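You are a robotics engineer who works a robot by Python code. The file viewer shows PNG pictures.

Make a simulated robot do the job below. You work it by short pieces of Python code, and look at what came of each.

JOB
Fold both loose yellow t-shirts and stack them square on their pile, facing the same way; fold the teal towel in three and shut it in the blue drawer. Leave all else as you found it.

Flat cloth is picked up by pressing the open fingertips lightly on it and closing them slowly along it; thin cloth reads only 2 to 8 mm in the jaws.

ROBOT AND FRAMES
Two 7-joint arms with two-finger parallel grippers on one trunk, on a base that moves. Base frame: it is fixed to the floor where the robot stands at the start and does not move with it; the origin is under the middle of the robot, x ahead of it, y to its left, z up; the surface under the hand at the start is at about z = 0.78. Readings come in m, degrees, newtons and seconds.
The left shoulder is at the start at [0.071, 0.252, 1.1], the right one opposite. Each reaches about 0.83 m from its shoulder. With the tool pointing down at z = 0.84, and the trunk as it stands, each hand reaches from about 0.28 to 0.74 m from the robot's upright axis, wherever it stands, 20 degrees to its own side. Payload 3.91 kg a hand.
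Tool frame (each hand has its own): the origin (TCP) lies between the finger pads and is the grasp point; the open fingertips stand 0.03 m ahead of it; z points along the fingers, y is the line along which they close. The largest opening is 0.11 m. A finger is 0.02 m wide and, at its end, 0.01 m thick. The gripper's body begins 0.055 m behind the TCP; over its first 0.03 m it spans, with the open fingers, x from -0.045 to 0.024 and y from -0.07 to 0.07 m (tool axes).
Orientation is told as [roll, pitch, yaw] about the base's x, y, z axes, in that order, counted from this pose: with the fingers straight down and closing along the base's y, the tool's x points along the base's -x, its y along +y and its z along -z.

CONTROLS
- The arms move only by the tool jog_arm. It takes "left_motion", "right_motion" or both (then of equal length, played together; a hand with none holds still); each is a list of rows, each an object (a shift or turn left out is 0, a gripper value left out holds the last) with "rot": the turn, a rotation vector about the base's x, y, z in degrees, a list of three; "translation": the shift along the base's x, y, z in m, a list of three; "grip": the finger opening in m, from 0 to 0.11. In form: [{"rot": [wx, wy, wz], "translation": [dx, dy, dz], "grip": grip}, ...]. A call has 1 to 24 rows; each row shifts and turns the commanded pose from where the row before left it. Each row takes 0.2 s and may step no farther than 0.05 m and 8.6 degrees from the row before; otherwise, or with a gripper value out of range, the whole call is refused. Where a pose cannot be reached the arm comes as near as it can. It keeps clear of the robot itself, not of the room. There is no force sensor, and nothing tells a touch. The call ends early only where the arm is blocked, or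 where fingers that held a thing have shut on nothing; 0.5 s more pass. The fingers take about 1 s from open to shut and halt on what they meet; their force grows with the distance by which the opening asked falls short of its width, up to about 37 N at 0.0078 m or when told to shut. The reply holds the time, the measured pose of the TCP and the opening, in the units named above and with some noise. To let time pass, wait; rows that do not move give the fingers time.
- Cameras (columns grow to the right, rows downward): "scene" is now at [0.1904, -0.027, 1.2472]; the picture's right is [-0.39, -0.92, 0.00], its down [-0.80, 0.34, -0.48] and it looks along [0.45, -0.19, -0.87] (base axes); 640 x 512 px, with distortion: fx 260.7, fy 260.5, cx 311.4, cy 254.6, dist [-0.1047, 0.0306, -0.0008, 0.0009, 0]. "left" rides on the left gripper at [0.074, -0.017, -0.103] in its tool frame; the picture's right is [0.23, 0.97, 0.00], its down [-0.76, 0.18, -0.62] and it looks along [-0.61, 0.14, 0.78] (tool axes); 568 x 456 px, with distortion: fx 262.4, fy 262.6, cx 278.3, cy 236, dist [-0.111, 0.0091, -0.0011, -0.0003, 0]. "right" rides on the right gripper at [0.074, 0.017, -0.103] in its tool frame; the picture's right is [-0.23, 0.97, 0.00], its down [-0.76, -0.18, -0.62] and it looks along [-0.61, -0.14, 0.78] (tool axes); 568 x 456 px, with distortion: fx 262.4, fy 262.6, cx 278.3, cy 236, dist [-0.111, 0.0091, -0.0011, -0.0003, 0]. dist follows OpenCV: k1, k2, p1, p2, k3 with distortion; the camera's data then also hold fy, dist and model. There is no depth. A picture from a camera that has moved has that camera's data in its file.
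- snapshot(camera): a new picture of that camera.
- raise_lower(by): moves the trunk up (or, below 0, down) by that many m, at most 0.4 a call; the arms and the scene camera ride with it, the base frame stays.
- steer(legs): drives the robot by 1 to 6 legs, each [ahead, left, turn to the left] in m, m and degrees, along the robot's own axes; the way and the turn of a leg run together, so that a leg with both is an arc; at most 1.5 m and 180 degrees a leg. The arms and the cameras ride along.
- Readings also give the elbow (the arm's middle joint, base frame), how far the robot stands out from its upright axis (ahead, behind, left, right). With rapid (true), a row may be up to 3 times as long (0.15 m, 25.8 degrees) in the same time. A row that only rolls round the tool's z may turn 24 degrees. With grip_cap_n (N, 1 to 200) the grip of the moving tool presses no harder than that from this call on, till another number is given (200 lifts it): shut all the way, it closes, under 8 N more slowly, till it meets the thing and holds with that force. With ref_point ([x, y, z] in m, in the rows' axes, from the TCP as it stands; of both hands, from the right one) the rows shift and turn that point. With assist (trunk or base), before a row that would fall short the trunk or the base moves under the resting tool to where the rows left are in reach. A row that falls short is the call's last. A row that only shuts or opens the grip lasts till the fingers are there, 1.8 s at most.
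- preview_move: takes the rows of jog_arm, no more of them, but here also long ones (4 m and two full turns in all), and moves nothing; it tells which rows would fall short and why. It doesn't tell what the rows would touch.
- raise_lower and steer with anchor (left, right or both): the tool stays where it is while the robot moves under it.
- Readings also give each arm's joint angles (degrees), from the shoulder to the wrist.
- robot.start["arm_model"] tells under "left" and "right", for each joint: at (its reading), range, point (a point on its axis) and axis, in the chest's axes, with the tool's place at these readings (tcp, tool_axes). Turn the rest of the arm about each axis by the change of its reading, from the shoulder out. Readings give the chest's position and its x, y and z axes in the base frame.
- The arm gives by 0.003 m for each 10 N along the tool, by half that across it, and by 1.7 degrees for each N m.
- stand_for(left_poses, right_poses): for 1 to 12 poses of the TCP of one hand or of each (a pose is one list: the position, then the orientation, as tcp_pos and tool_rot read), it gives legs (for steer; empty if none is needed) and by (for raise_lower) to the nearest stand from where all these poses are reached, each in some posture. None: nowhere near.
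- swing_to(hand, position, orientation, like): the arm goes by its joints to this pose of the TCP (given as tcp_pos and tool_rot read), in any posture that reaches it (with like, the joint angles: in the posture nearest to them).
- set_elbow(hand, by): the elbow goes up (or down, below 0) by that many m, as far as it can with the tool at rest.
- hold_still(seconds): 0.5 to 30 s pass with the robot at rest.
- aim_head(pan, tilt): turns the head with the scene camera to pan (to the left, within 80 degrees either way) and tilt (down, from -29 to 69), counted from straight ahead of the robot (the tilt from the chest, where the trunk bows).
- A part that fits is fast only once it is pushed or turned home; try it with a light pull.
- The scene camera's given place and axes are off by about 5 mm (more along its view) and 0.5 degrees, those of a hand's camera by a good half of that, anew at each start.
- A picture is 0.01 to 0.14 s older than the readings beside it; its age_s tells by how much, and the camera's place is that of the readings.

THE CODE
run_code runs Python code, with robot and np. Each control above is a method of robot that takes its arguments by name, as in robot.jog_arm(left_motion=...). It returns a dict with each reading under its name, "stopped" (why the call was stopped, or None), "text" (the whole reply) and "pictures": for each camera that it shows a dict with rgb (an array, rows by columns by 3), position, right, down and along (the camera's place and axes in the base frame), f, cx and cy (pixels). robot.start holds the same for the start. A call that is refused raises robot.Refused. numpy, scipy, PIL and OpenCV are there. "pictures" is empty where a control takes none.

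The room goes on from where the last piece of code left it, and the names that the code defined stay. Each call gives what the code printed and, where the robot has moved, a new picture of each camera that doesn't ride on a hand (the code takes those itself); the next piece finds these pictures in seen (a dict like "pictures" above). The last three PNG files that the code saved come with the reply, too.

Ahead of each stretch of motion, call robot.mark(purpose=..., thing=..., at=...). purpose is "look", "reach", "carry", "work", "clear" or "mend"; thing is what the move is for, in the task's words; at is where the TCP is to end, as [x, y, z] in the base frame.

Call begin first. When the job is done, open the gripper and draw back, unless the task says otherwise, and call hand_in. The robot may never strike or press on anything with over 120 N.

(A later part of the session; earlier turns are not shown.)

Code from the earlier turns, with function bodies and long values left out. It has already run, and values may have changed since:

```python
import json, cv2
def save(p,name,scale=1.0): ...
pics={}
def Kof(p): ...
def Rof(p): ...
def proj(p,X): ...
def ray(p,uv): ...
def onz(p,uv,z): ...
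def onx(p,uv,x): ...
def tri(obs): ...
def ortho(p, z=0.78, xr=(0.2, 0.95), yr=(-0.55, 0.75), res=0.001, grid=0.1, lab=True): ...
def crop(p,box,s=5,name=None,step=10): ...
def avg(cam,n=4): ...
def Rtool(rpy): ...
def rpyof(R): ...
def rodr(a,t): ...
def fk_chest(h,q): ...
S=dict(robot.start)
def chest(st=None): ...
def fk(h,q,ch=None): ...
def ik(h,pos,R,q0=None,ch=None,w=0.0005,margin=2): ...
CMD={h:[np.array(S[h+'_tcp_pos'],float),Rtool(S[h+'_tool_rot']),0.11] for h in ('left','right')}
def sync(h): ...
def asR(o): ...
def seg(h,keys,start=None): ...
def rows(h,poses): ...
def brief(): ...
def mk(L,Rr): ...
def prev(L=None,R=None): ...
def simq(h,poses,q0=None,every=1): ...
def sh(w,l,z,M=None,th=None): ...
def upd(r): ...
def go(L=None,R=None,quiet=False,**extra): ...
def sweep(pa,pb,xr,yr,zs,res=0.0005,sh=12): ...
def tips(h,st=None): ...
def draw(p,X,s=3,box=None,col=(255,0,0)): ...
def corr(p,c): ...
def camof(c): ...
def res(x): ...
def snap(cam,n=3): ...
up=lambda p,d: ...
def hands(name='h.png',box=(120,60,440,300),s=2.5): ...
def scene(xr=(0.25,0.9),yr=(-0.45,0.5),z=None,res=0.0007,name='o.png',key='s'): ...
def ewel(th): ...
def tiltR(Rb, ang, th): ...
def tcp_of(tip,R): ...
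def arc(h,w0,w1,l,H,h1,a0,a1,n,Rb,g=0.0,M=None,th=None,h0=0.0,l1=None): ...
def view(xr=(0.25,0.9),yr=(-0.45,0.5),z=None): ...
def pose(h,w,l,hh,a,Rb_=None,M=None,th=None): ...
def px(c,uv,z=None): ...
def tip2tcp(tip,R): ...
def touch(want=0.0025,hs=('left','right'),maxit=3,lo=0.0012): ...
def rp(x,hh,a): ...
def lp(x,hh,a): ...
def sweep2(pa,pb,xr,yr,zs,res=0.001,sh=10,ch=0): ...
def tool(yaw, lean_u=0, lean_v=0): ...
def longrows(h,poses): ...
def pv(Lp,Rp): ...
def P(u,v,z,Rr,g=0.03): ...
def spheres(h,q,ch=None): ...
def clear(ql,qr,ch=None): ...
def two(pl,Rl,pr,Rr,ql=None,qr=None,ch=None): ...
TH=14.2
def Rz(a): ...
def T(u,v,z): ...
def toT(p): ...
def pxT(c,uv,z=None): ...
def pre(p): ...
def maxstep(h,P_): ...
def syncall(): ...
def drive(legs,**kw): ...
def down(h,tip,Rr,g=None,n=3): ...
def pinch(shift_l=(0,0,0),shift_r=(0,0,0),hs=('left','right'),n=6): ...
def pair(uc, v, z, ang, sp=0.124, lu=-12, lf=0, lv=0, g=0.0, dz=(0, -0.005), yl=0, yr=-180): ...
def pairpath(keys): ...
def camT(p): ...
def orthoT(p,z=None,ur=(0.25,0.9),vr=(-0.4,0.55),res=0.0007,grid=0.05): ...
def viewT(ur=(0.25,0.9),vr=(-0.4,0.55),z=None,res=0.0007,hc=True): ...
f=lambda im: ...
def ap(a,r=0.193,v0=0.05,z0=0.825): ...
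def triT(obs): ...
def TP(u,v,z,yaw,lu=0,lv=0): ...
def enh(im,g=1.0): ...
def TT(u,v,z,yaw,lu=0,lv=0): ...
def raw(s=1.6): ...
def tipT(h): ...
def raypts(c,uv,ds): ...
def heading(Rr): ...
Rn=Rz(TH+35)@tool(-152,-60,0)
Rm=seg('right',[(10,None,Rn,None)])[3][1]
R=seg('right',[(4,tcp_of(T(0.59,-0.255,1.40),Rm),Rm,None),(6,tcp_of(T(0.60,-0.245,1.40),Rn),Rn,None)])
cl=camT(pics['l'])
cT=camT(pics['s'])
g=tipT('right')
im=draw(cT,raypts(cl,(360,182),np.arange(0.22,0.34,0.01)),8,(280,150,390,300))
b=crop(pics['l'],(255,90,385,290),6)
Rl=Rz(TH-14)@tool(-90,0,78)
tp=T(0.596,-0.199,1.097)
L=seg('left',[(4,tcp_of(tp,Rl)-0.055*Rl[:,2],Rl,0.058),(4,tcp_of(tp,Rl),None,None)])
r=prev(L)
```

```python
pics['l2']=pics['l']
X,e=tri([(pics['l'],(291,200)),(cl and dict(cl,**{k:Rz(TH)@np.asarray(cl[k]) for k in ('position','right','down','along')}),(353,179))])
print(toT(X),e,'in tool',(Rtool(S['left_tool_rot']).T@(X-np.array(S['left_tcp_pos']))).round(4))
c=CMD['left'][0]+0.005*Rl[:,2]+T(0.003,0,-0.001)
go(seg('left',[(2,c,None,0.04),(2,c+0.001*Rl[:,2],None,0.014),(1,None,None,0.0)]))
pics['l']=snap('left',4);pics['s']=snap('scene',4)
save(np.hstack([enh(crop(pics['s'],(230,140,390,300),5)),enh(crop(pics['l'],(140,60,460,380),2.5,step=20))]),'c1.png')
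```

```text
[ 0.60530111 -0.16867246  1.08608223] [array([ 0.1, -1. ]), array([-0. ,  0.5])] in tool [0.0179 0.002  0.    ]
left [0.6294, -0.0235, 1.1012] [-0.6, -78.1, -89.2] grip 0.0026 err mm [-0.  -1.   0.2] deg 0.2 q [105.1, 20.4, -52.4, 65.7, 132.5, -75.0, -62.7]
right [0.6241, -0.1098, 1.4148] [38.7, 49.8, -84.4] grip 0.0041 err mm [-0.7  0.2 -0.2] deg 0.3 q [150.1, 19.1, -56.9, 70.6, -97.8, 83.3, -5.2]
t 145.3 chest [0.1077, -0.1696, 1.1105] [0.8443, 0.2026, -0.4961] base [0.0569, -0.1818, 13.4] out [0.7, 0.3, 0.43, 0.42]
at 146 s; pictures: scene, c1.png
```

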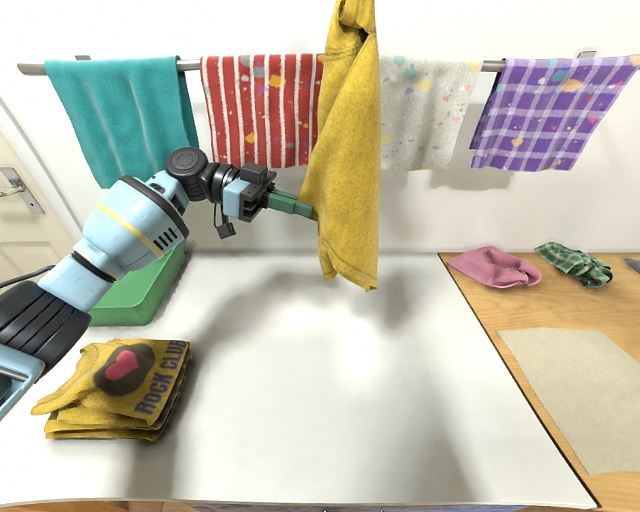

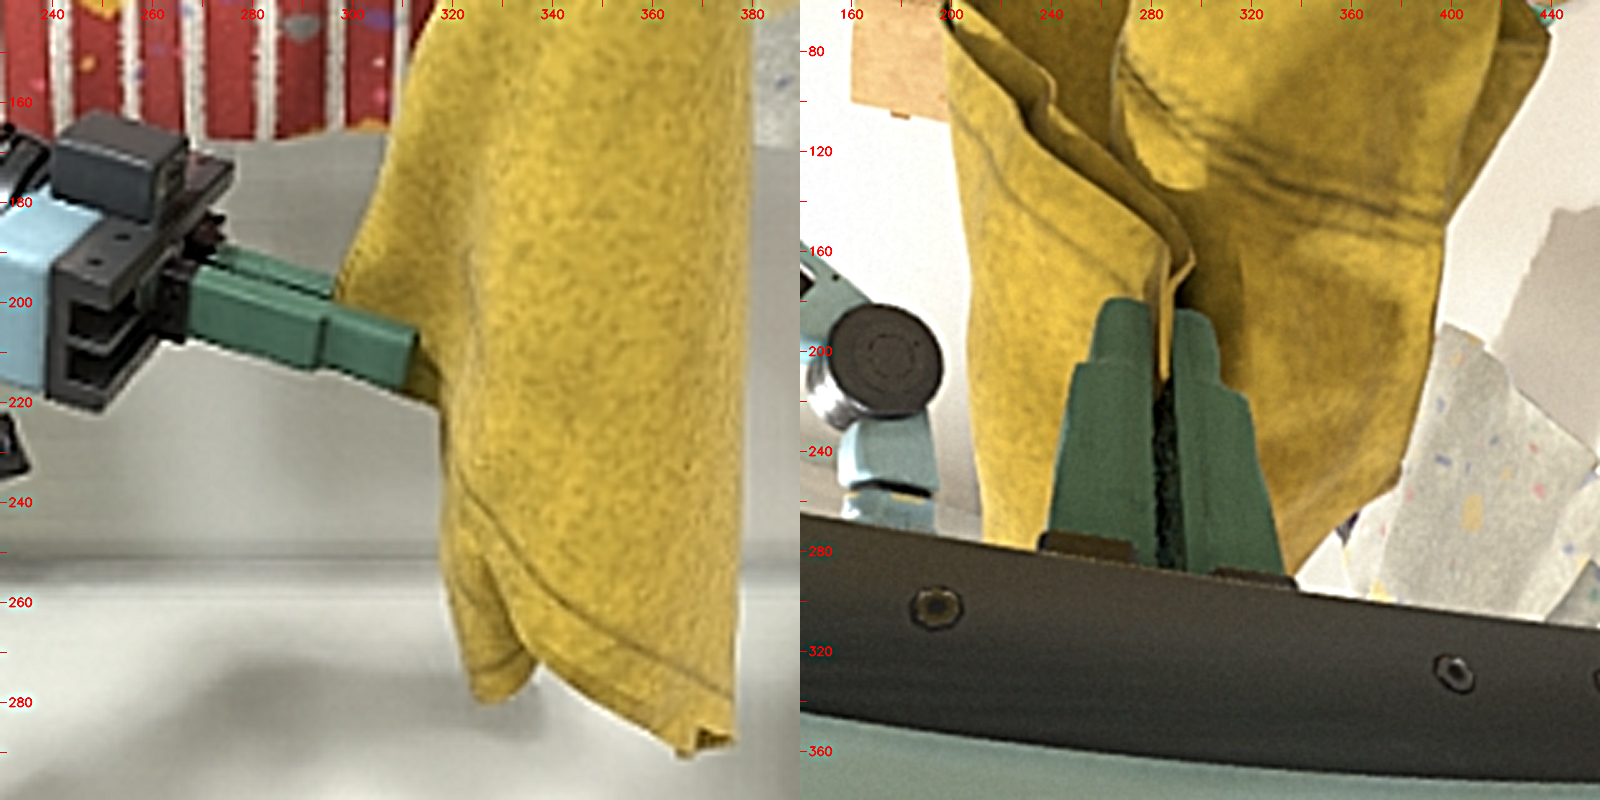

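```python
L=seg('left',[(7,*TT(0.585,-0.125,1.14,-97,-15,45),None),(7,*TT(0.58,-0.038,1.23,-90,-42,10),None)])
R=seg('right',[(7,*TT(0.585,-0.31,1.375,-190,-60,-12),None),(7,*TT(0.58,-0.362,1.32,-243,-55,-5),None)])
print([round(heading(x[1])) for x in R],maxstep('right',R),maxstep('left',L))
print([round(np.linalg.norm(a[0]+0.03*a[1][:,2]-b[0]-0.03*b[1][:,2]),3) for a,b in zip(L,R)])
ql=simq('left',L,every=7);qr=simq('right',R,every=7)
r=prev(L,R)
if 'every row' in r['text'] and maxstep('right',R)[1]<8.6 and maxstep('left',L)[1]<8.6:
    robot.mark(purpose="work",thing="spread the second yellow t-shirt and lay it face down",at=list(T(0.58,-0.038,1.23)))
    go(L,R); raw()
```

```text
[69, 54, 36, 15, -4, -21, -35, -43, -50, -56, -61, -66, -70, -74] (np.float64(0.01), np.float64(10.0)) (np.float64(0.017), np.float64(6.2))
[np.float64(0.302), np.float64(0.298), np.float64(0.295), np.float64(0.294), np.float64(0.294), np.float64(0.296), np.float64(0.299), np.float64(0.297), np.float64(0.297), np.float64(0.3), np.float64(0.306), np.float64(0.314), np.float64(0.324), np.float64(0.336)]
0 [ 0.623 -0.014  1.109] [  5. -73. -91.] [107.  24. -54.  71. 129. -72. -58.] 0.0 0.0
7 [0.58  0.049 1.174] [ 24. -38. -84.] [129.  38. -66.  94. 101. -75. -29.] 0.0 0.0
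13 [0.551 0.104 1.252] [ 42. -10. -76.] [147.  38. -74.  99.  83. -93. -23.] 0.0 0.0
0 [ 0.624 -0.118  1.411] [ 33.  55. -96.] [ 150.   21.  -57.   75. -101.   83.    7.] 0.0 0.0
7 [ 0.62  -0.174  1.382] [-41.  49. 151.] [ 149.   24.  -59.   88. -115.   99.   80.] 0.0 0.0
13 [ 0.628 -0.216  1.337] [-53.  17. 120.] [ 142.   29.  -54.   95. -116.  106.  119.] 0.0 0.0
preview: every row is in reach
at 146 s; pictures: scene
```

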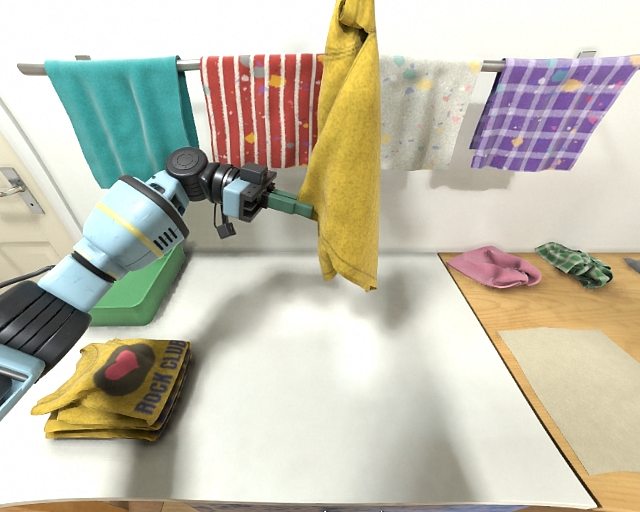

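```python
L=seg('left',[(9,*TT(0.585,-0.125,1.14,-97,-15,45),None),(8,*TT(0.58,-0.038,1.23,-90,-42,10),None)])
R=seg('right',[(9,*TT(0.585,-0.31,1.375,-190,-60,-12),None),(8,*TT(0.58,-0.362,1.32,-243,-55,-5),None)])
robot.mark(purpose="work",thing="spread the second yellow t-shirt and lay it face down",at=list(T(0.58,-0.038,1.23)))
go(L,R); raw()
```

```text
left [0.5508, 0.1034, 1.2523] [41.8, -9.9, -75.8] grip 0.0026 err mm [-0.4 -0.9  0.3] deg 0.2 q [149.1, 37.9, -75.9, 99.3, 84.3, -91.6, -22.9]
right [0.6255, -0.2161, 1.3374] [-53.3, 16.9, 120.2] grip 0.0038 err mm [-2.1  0.   0.3] deg 0.2 q [144.8, 31.1, -58.5, 95.1, -112.6, 102.7, 120.6]
t 149.6 chest [0.1076, -0.1697, 1.1108] [0.8445, 0.2027, -0.4956] base [0.0569, -0.1819, 13.4] out [0.58, 0.3, 0.51, 0.48]
at 150 s; pictures: scene, s.png
```

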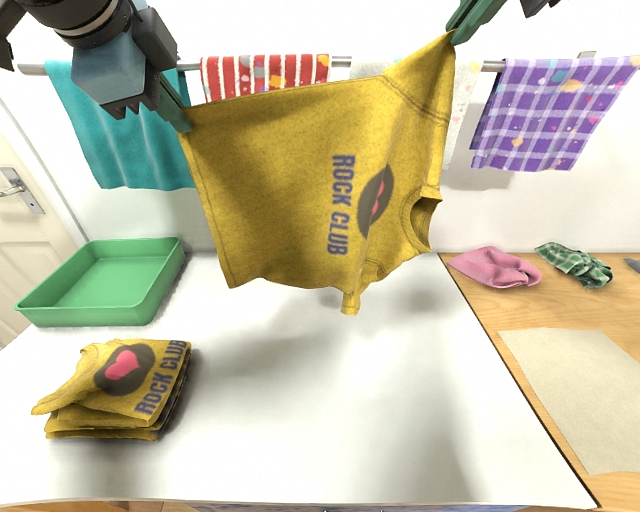

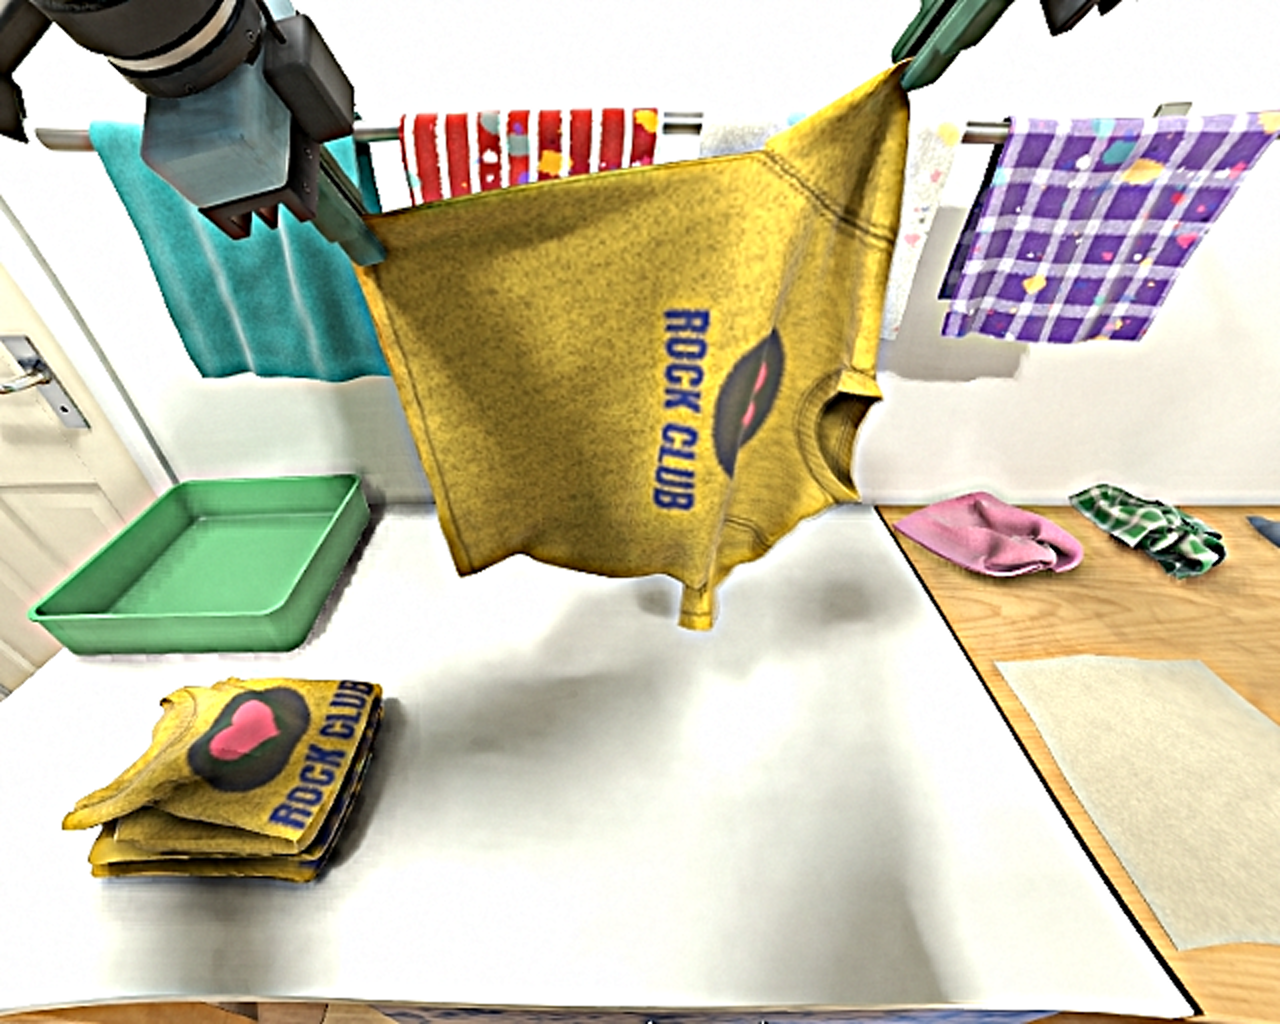

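```python
L=seg('left',[(8,*TT(0.715,-0.036,1.30,-90,-52,0),None)])
R=seg('right',[(8,*TT(0.715,-0.374,1.275,-243,-52,0),None)])
r=prev(L,R)
if 'every row' in r['text']:
    go(L,R); raw()
```

```text
preview: every row is in reach
left [0.6788, 0.1331, 1.3182] [51.9, 0.0, -75.9] grip 0.0026 err mm [-0.3 -1.6 -0.3] deg 0.1 q [151.2, 20.9, -80.9, 63.6, 71.8, -83.3, -47.3]
right [0.761, -0.1926, 1.2931] [-49.0, 21.0, 121.6] grip 0.0038 err mm [-1.   0.4 -0.4] deg 0.2 q [140.0, 22.7, -64.9, 69.3, -120.8, 89.0, 102.7]
t 154.4 chest [0.1078, -0.1696, 1.1105] [0.8443, 0.2026, -0.4961] base [0.0569, -0.1819, 13.4] out [0.72, 0.3, 0.42, 0.44]
at 154 s; pictures: scene, s.png
```

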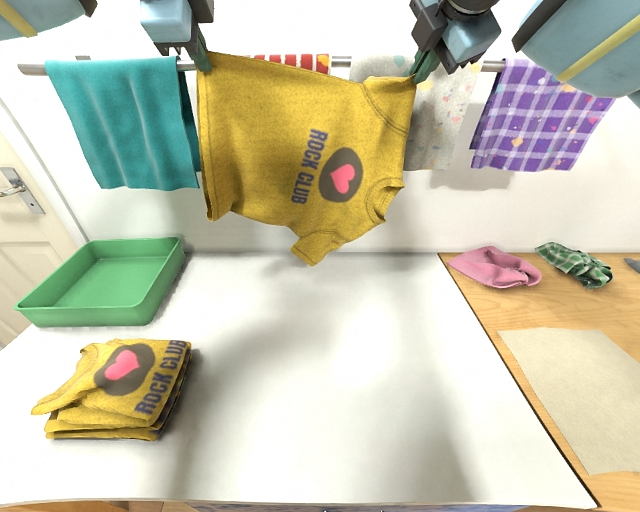

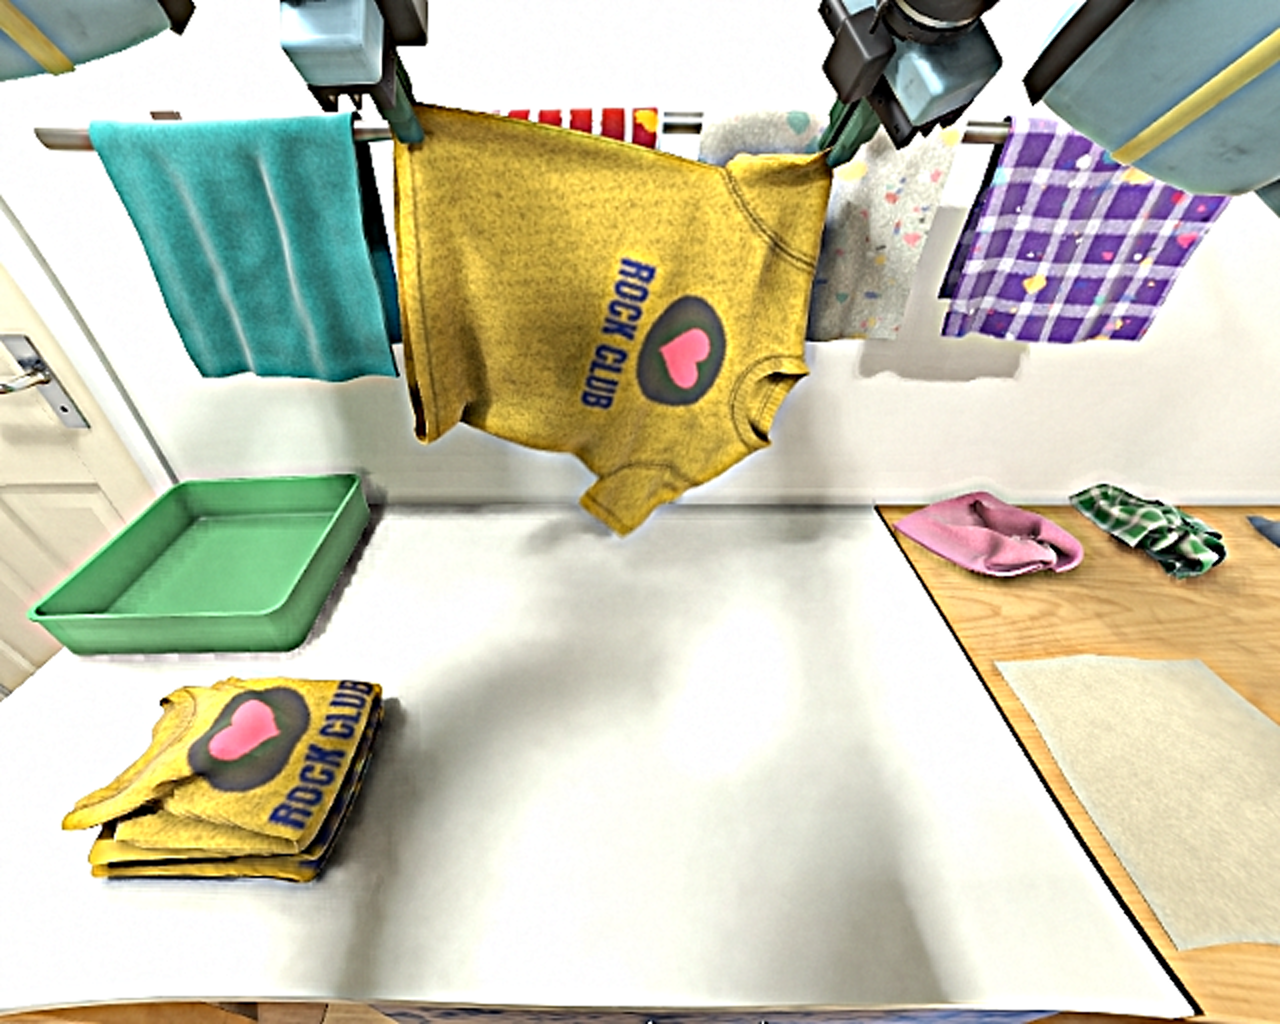

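```python
print(onx(camT(pics['s']),(312,267),0.715), onx(camT(pics['s']),(211,221),0.70))
L=seg('left',[(4,*TT(0.725,-0.038,1.225,-90,-48,0),None),(4,*TT(0.685,-0.038,1.135,-90,-42,0),None),(3,*TT(0.635,-0.037,1.07,-90,-36,0),None)])
R=seg('right',[(4,*TT(0.722,-0.375,1.262,-243,-50,0),None),(4,*TT(0.635,-0.368,1.185,-243,-44,0),None),(3,*TT(0.575,-0.365,1.13,-243,-38,0),None)])
L2=seg('left',[(5,*TT(0.495,-0.035,0.95,-90,-22,0),None),(6,*TT(0.372,-0.033,0.842,-90,-5,0),None)],start=L[-1])
R2=seg('right',[(5,*TT(0.465,-0.363,1.03,-240,-22,0),None),(6,*TT(0.375,-0.361,0.93,-236,-3,0),None)],start=R[-1])
print([round(np.linalg.norm(a[0]+0.03*a[1][:,2]-b[0]-0.03*b[1][:,2]),3).item() for a,b in zip(L+L2,R+R2)])
r=prev(L+L2,R+R2); simq('right',R+R2,every=7)
if 'every row' in r['text']:
    go(L,R); raw()
```

```text
[[ 0.715      -0.20432321  0.87183809]] [[0.7        0.01114981 1.01456532]]
[0.338, 0.338, 0.338, 0.339, 0.338, 0.337, 0.337, 0.337, 0.338, 0.338, 0.339, 0.338, 0.338, 0.338, 0.339, 0.339, 0.339, 0.339, 0.339, 0.339, 0.339, 0.34]
preview: every row is in reach
0 [ 0.764 -0.193  1.29 ] [-48.  21. 122.] [ 140.   22.  -65.   68. -121.   89.  102.] 0.0 0.0
7 [ 0.686 -0.206  1.207] [-41.  18. 124.] [ 133.   32.  -64.   95. -115.   99.  117.] 0.0 0.0
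14 [ 0.549 -0.236  1.077] [-22.  12. 131.] [122.  41. -64. 123. -99. 108. 137.] 0.0 0.0
21 [ 0.451 -0.258  0.96 ] [ -2.   2. 138.] [110.  44. -69. 135. -88. 105. 145.] 0.0 0.0
left [0.6072, 0.1147, 1.0942] [36.2, -0.3, -75.7] grip 0.0026 err mm [-0.4 -0.9 -0.1] deg 0.4 q [136.0, 35.8, -85.9, 100.3, 72.6, -85.6, -24.5]
right [0.628, -0.2174, 1.1529] [-35.2, 16.2, 126.0] grip 0.0038 err mm [-1.1 -0.1 -0.7] deg 0.3 q [130.3, 37.3, -66.1, 109.2, -108.8, 101.9, 127.8]
t 160.8 chest [0.108, -0.1695, 1.11] [0.844, 0.2025, -0.4967] base [0.0569, -0.1819, 13.4] out [0.64, 0.3, 0.49, 0.51]
at 161 s; pictures: scene, s.png
```

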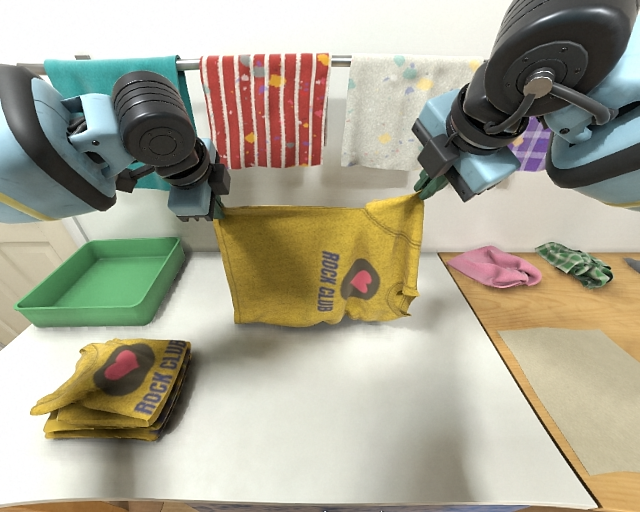

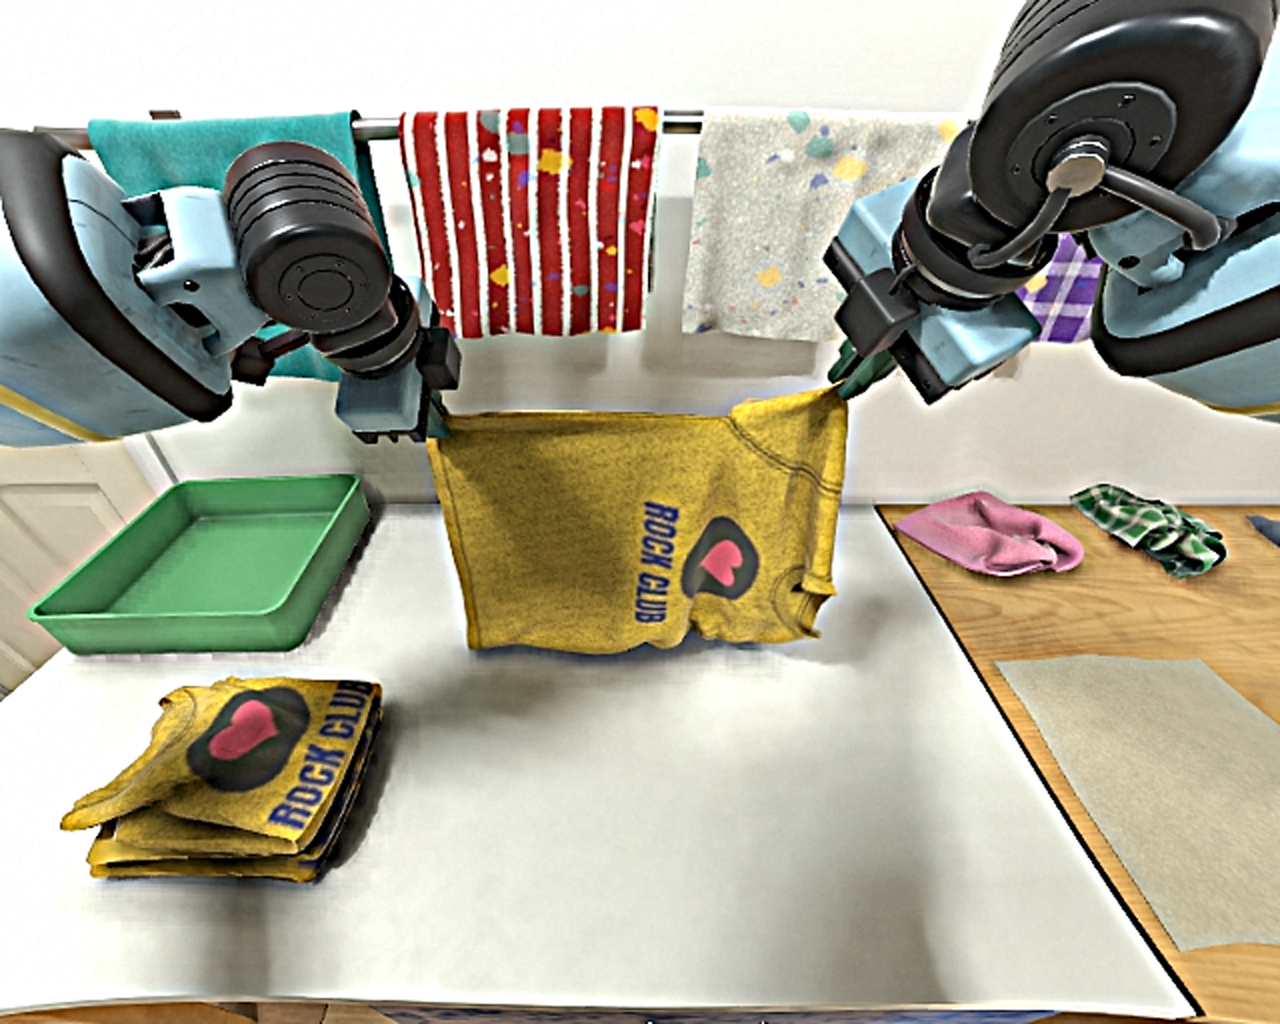

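```python
go(L2,R2); upd(robot.aim_head(pan=0,tilt=55)); viewT(ur=(0.25,0.85),vr=(-0.62,0.2),res=0.0006)
```

```text
left [0.3652, 0.0571, 0.8715] [5.0, 0.1, -75.7] grip 0.0026 err mm [-1.  -1.5 -0.4] deg 0.1 q [117.5, 45.2, -96.7, 137.7, 77.9, -86.0, 4.0]
right [0.4483, -0.2592, 0.9593] [-2.6, 1.7, 138.0] grip 0.0038 err mm [-2.3 -0.8 -0.7] deg 0.2 q [119.3, 45.9, -79.3, 135.4, -85.8, 97.5, 144.9]
t 165.6 chest [0.1078, -0.1698, 1.1111] [0.8449, 0.2028, -0.4951] base [0.0569, -0.1819, 13.4] out [0.42, 0.3, 0.54, 0.54]
at 167 s; pictures: scene, h.png, o.png
```

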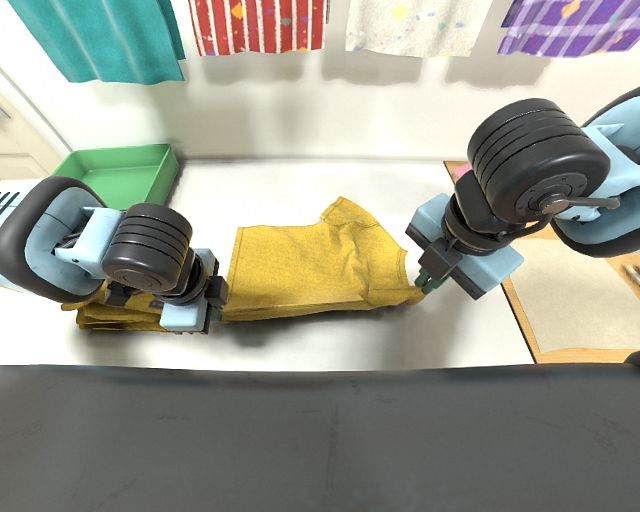

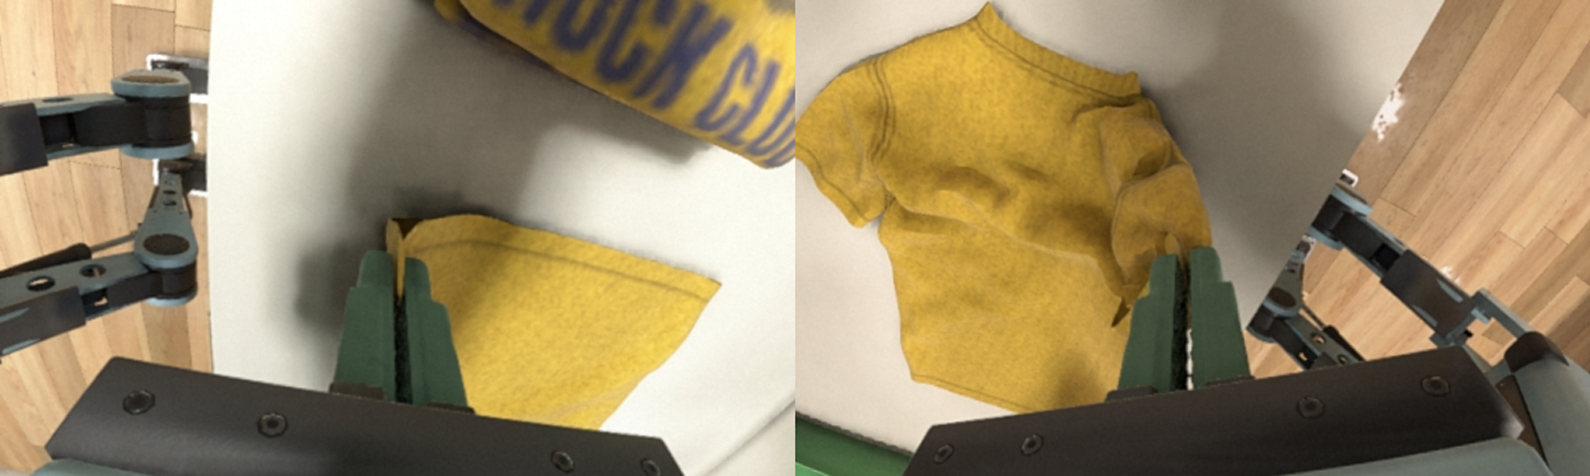

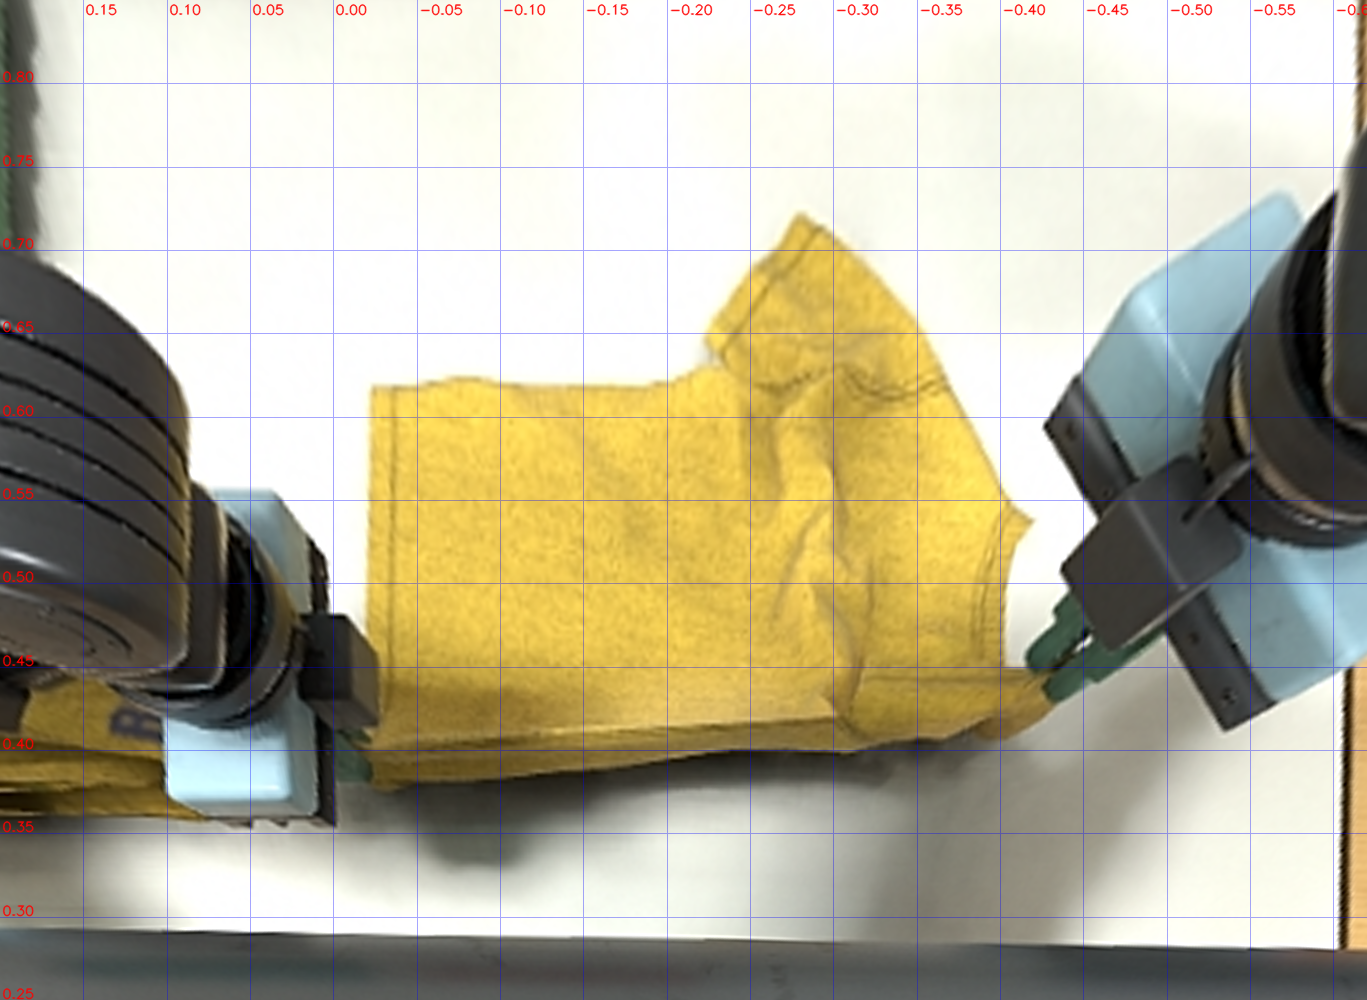

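```python
print('near collar',pxT('r',((1136-795)/1.4,71/1.4),0.785),'far collar',pxT('r',((989-795)/1.4,2/1.4),0.783),'far hem',pxT('l',(721/1.4,284/1.4),0.786))
L=seg('left',[(3,*TT(0.372,-0.034,0.828,-90,5,0),None),(3,*TT(0.385,-0.034,0.823,-90,18,0),None),(3,*TT(0.40,-0.034,0.813,-90,32,0),None),(3,*TT(0.411,-0.034,0.802,-90,44,0),None)])
R=seg('right',[(3,*TT(0.402,-0.360,0.908,-236,4,0),None),(3,*TT(0.452,-0.358,0.892,-236,12,0),None),(3,*TT(0.495,-0.355,0.85,-236,20,0),None),(3,*TT(0.515,-0.353,0.803,-236,26,0),None)])
r=prev(L,R)
if 'every row' in r['text']:
    robot.mark(purpose="work",thing="fold the near side of the second yellow t-shirt",at=list(L[-1][0]))
    go(L,R); viewT(ur=(0.3,0.8),vr=(-0.55,0.1),res=0.0005)
```

```text
near collar [ 0.4328 -0.4099  0.785 ] far collar [ 0.5355 -0.4196  0.783 ] far hem [ 0.6207 -0.0254  0.786 ]
preview: every row is in reach
left [0.4267, 0.0711, 0.8233] [-44.0, -0.1, -75.7] grip 0.0026 err mm [-0.3 -1.9 -0.3] deg 0.1 q [107.5, 30.8, -95.8, 86.2, 117.0, -101.6, -32.5]
right [0.5963, -0.2142, 0.8299] [21.9, -14.3, 135.3] grip 0.0038 err mm [-2.3 -1.5 -0.1] deg 0.2 q [106.9, 25.2, -86.1, 73.8, -81.1, 102.4, 105.4]
t 169.7 chest [0.108, -0.1698, 1.1093] [0.8438, 0.2026, -0.497] base [0.0569, -0.1819, 13.4] out [0.67, 0.3, 0.47, 0.44]
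at 170 s; pictures: scene, h.png, o.png
```

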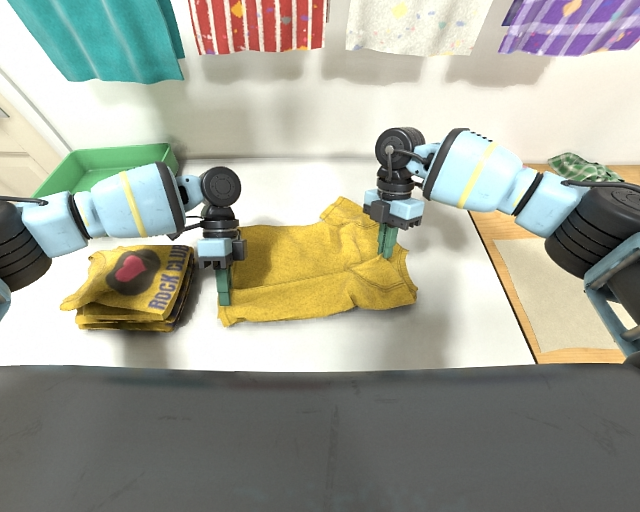

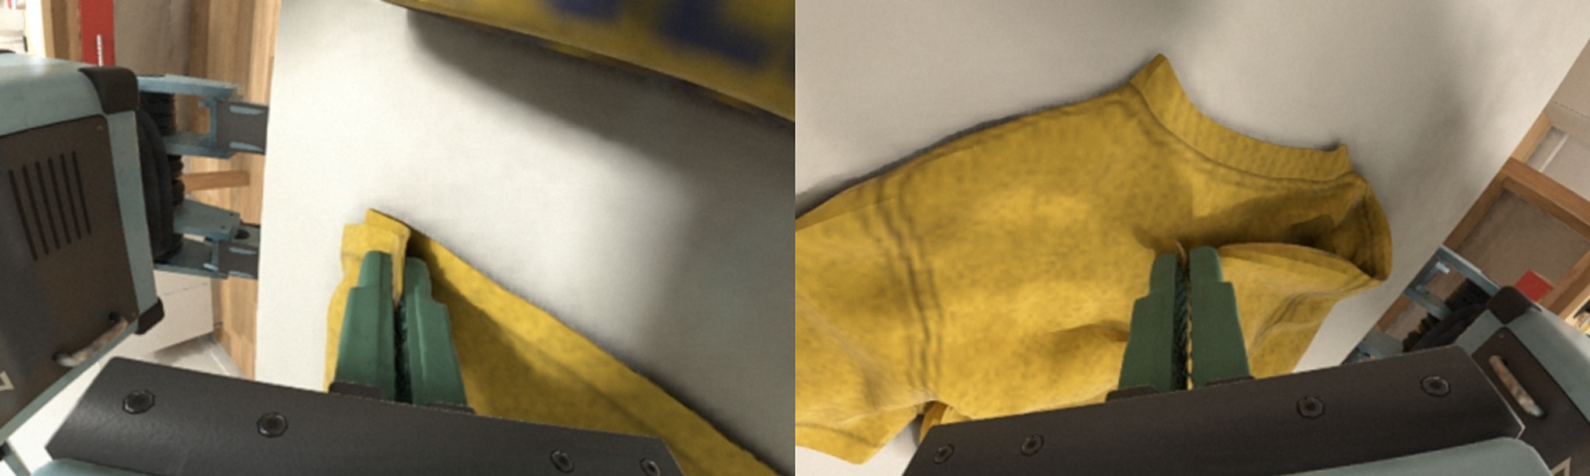

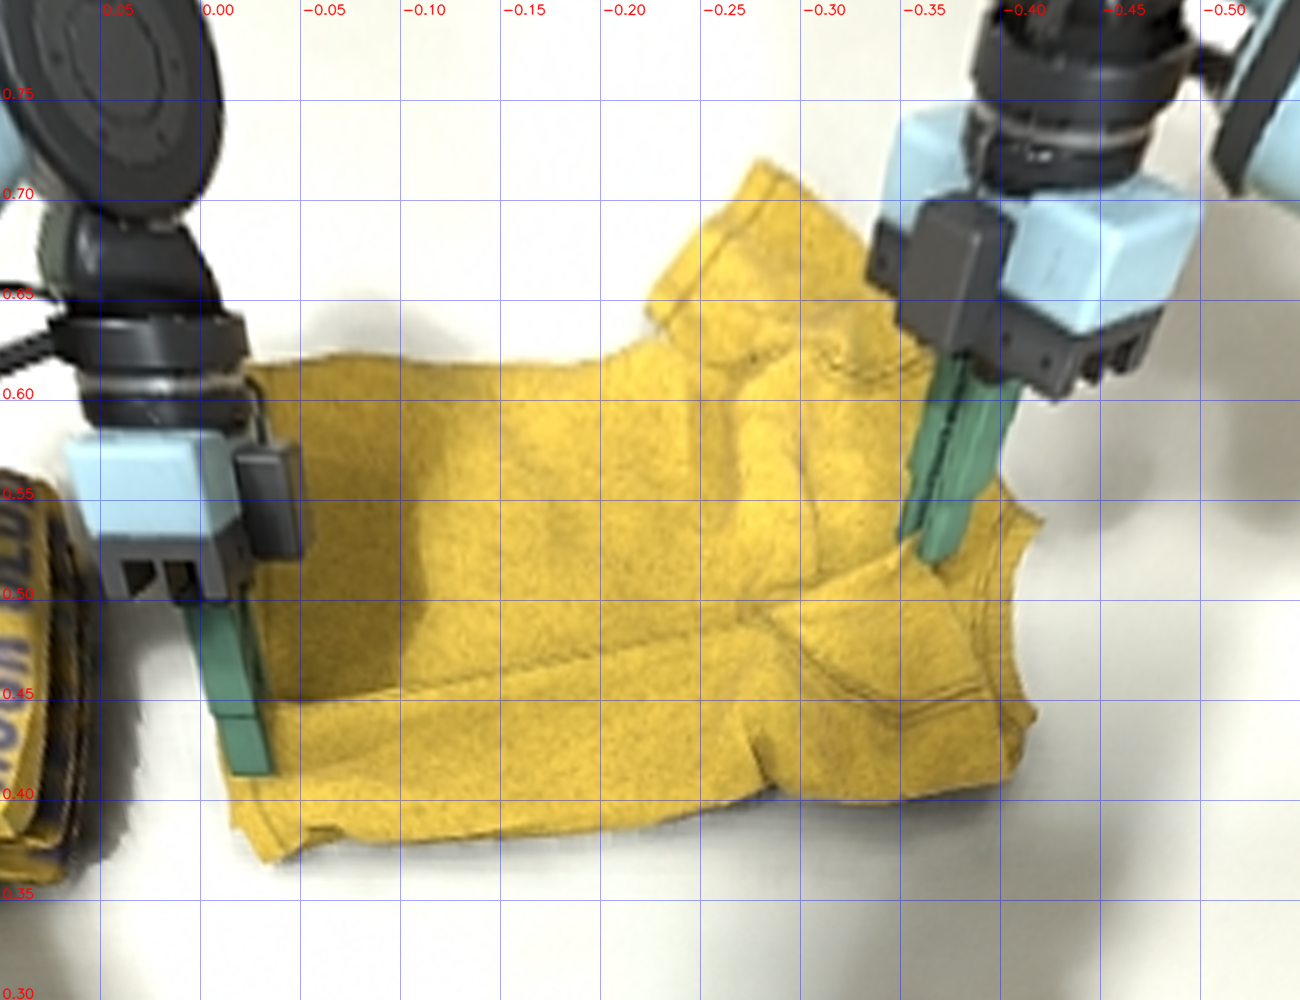

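```python
robot.mark(purpose="reach",thing="far hem corner and collar of the second yellow t-shirt",at=list(T(0.595,-0.042,0.82)))
L=seg('left',[(2,*TT(0.413,-0.034,0.803,-90,42,0),0.016),(4,*TT(0.462,-0.034,0.812,-90,30,0),0.02),(6,*TT(0.594,-0.043,0.835,-88,0,0),0.038)])
R=seg('right',[(2,*TT(0.517,-0.353,0.803,-236,24,0),0.018),(4,*TT(0.548,-0.348,0.815,-238,14,0),0.022),(6,*TT(0.528,-0.378,0.835,-240,0,0),0.04)])
r=prev(L,R)
if 'every row' in r['text']:
    go(L,R); viewT(ur=(0.3,0.8),vr=(-0.55,0.1),res=0.0005)
```

```text
preview: every row is in reach
left [0.5866, 0.1034, 0.8652] [0.1, 0.0, -73.9] grip 0.0377 err mm [ 0.2 -0.6  0.2] deg 0.1 q [117.8, 28.1, -94.8, 81.9, 89.1, -84.1, -33.5]
right [0.6025, -0.238, 0.865] [-0.1, -0.2, 134.3] grip 0.0398 err mm [-2.1 -1.1  0. ] deg 0.2 q [111.5, 39.0, -86.7, 100.6, -96.5, 89.1, 120.6]
t 172.8 chest [0.1078, -0.1694, 1.1101] [0.8442, 0.2025, -0.4962] base [0.0569, -0.1818, 13.4] out [0.64, 0.3, 0.45, 0.51]
at 173 s; pictures: scene, h.png, o.png
```

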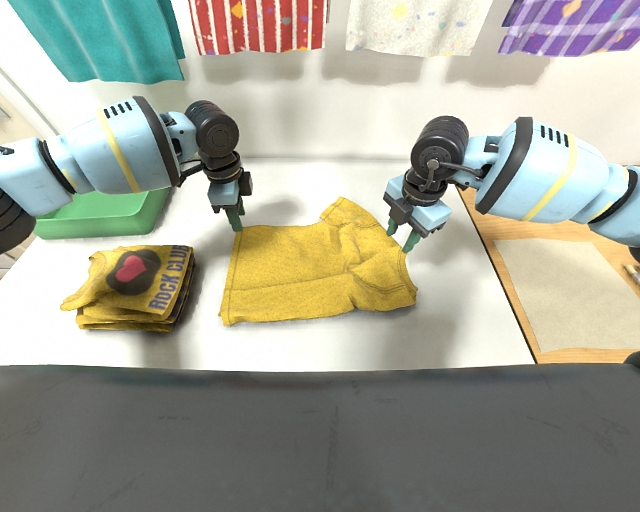

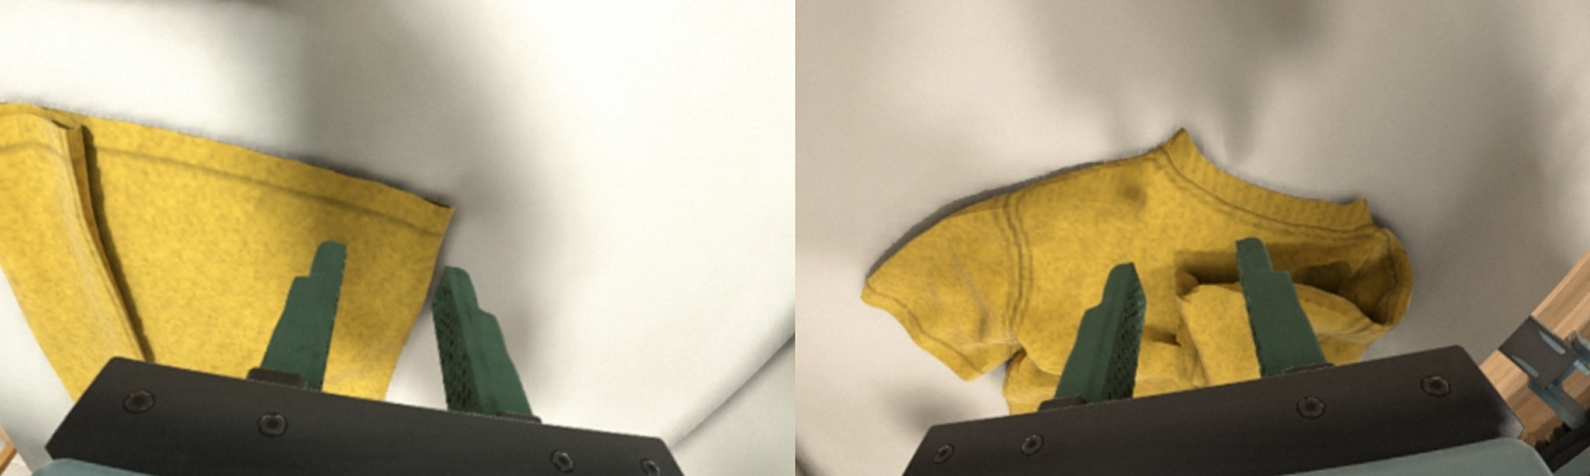

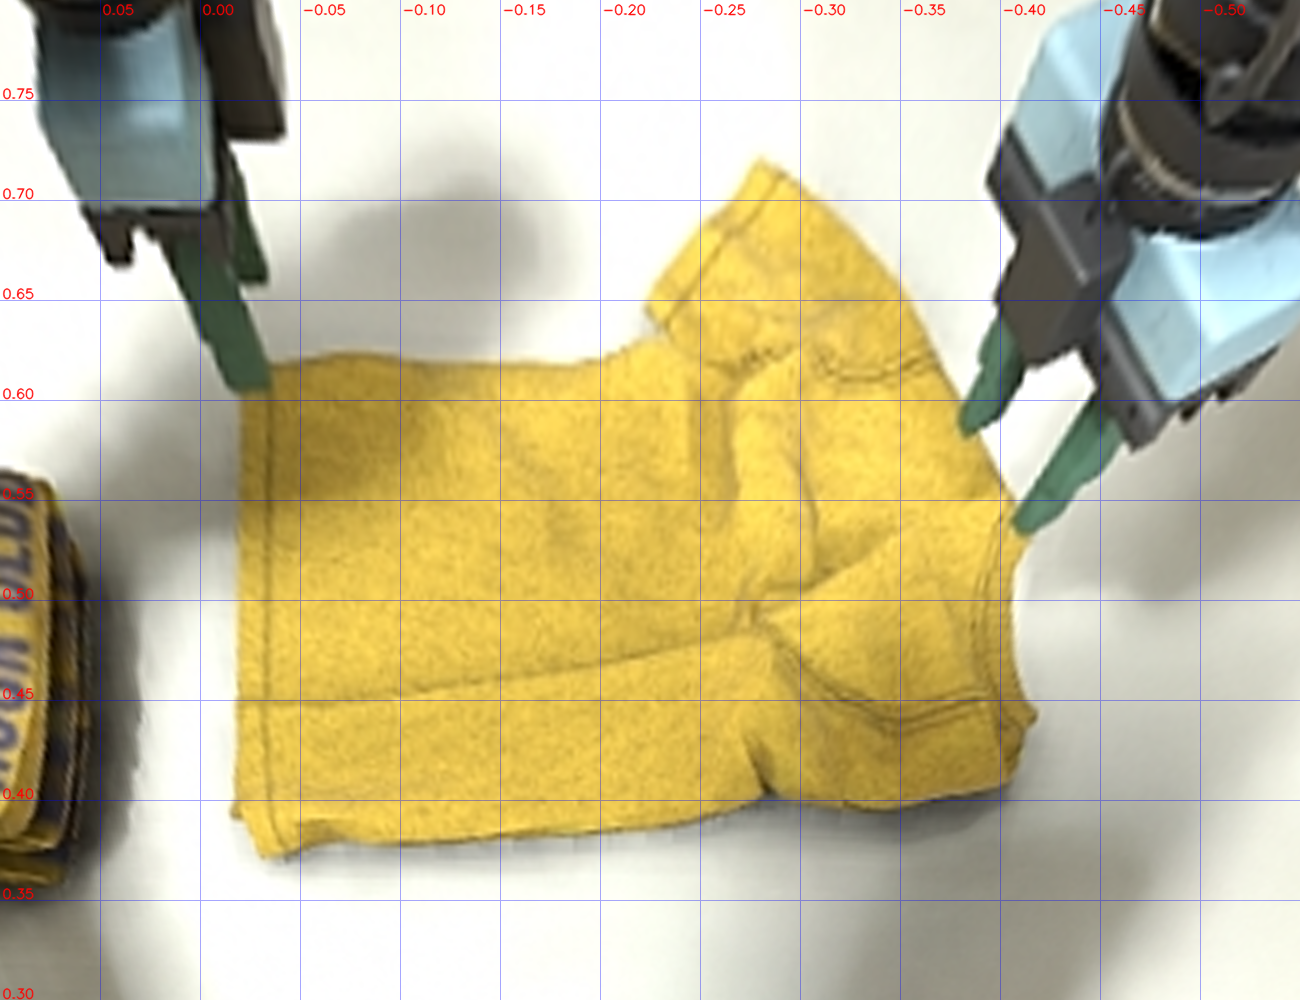

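```python
print(pxT('l',(454/1.4,207/1.4),0.786))
Rl=Rz(TH)@tool(-88);Rr=Rz(TH)@tool(-240)
go(down('left',T(0.594,-0.043,0.7832),Rl,n=2),down('right',T(0.534,-0.381,0.780),Rr,n=2),quiet=True); touch()
robot.mark(purpose="work",thing="smooth the wrinkle out of the second yellow t-shirt",at=list(T(0.53,-0.425,0.812)))
go(None,seg('right',[(5,CMD['right'][0]+T(-0.006,-0.043,0),None,None)]))
viewT(ur=(0.3,0.8),vr=(-0.55,0.1),res=0.0005)
```

```text
[ 0.622  -0.0249  0.786 ]
left [0.5864, 0.103, 0.8161] [0.1, 0.0, -73.9] grip 0.0377 err mm [ 0.  -1.   2.9] deg 0.1 q [113.7, 27.1, -97.3, 79.6, 86.5, -79.2, -34.1]
right [0.6087, -0.239, 0.8099] [-0.2, -0.2, 134.3] grip 0.0398 err mm [-2.4 -0.6  2.4] deg 0.3 q [106.3, 37.9, -89.0, 96.8, -101.2, 83.9, 118.5]
t 174.7 chest [0.1071, -0.1698, 1.1109] [0.845, 0.2028, -0.4947] base [0.0569, -0.1819, 13.4] out [0.64, 0.3, 0.45, 0.5]
left [0.5864, 0.103, 0.8161] [0.1, -0.1, -73.9] grip 0.0374 err mm [ 0.  -1.   2.9] deg 0.2 q [113.7, 27.1, -97.3, 79.6, 86.5, -79.2, -34.1]
right [0.6137, -0.2825, 0.8098] [-0.3, -0.3, 134.3] grip 0.0398 err mm [-2.2 -1.   2.3] deg 0.4 q [105.7, 44.4, -88.3, 99.3, -101.0, 83.2, 114.6]
t 176.1 chest [0.1071, -0.1698, 1.1108] [0.845, 0.2028, -0.4948] base [0.0569, -0.1818, 13.4] out [0.64, 0.3, 0.45, 0.53]
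at 176 s; pictures: scene, h.png, o.png
```

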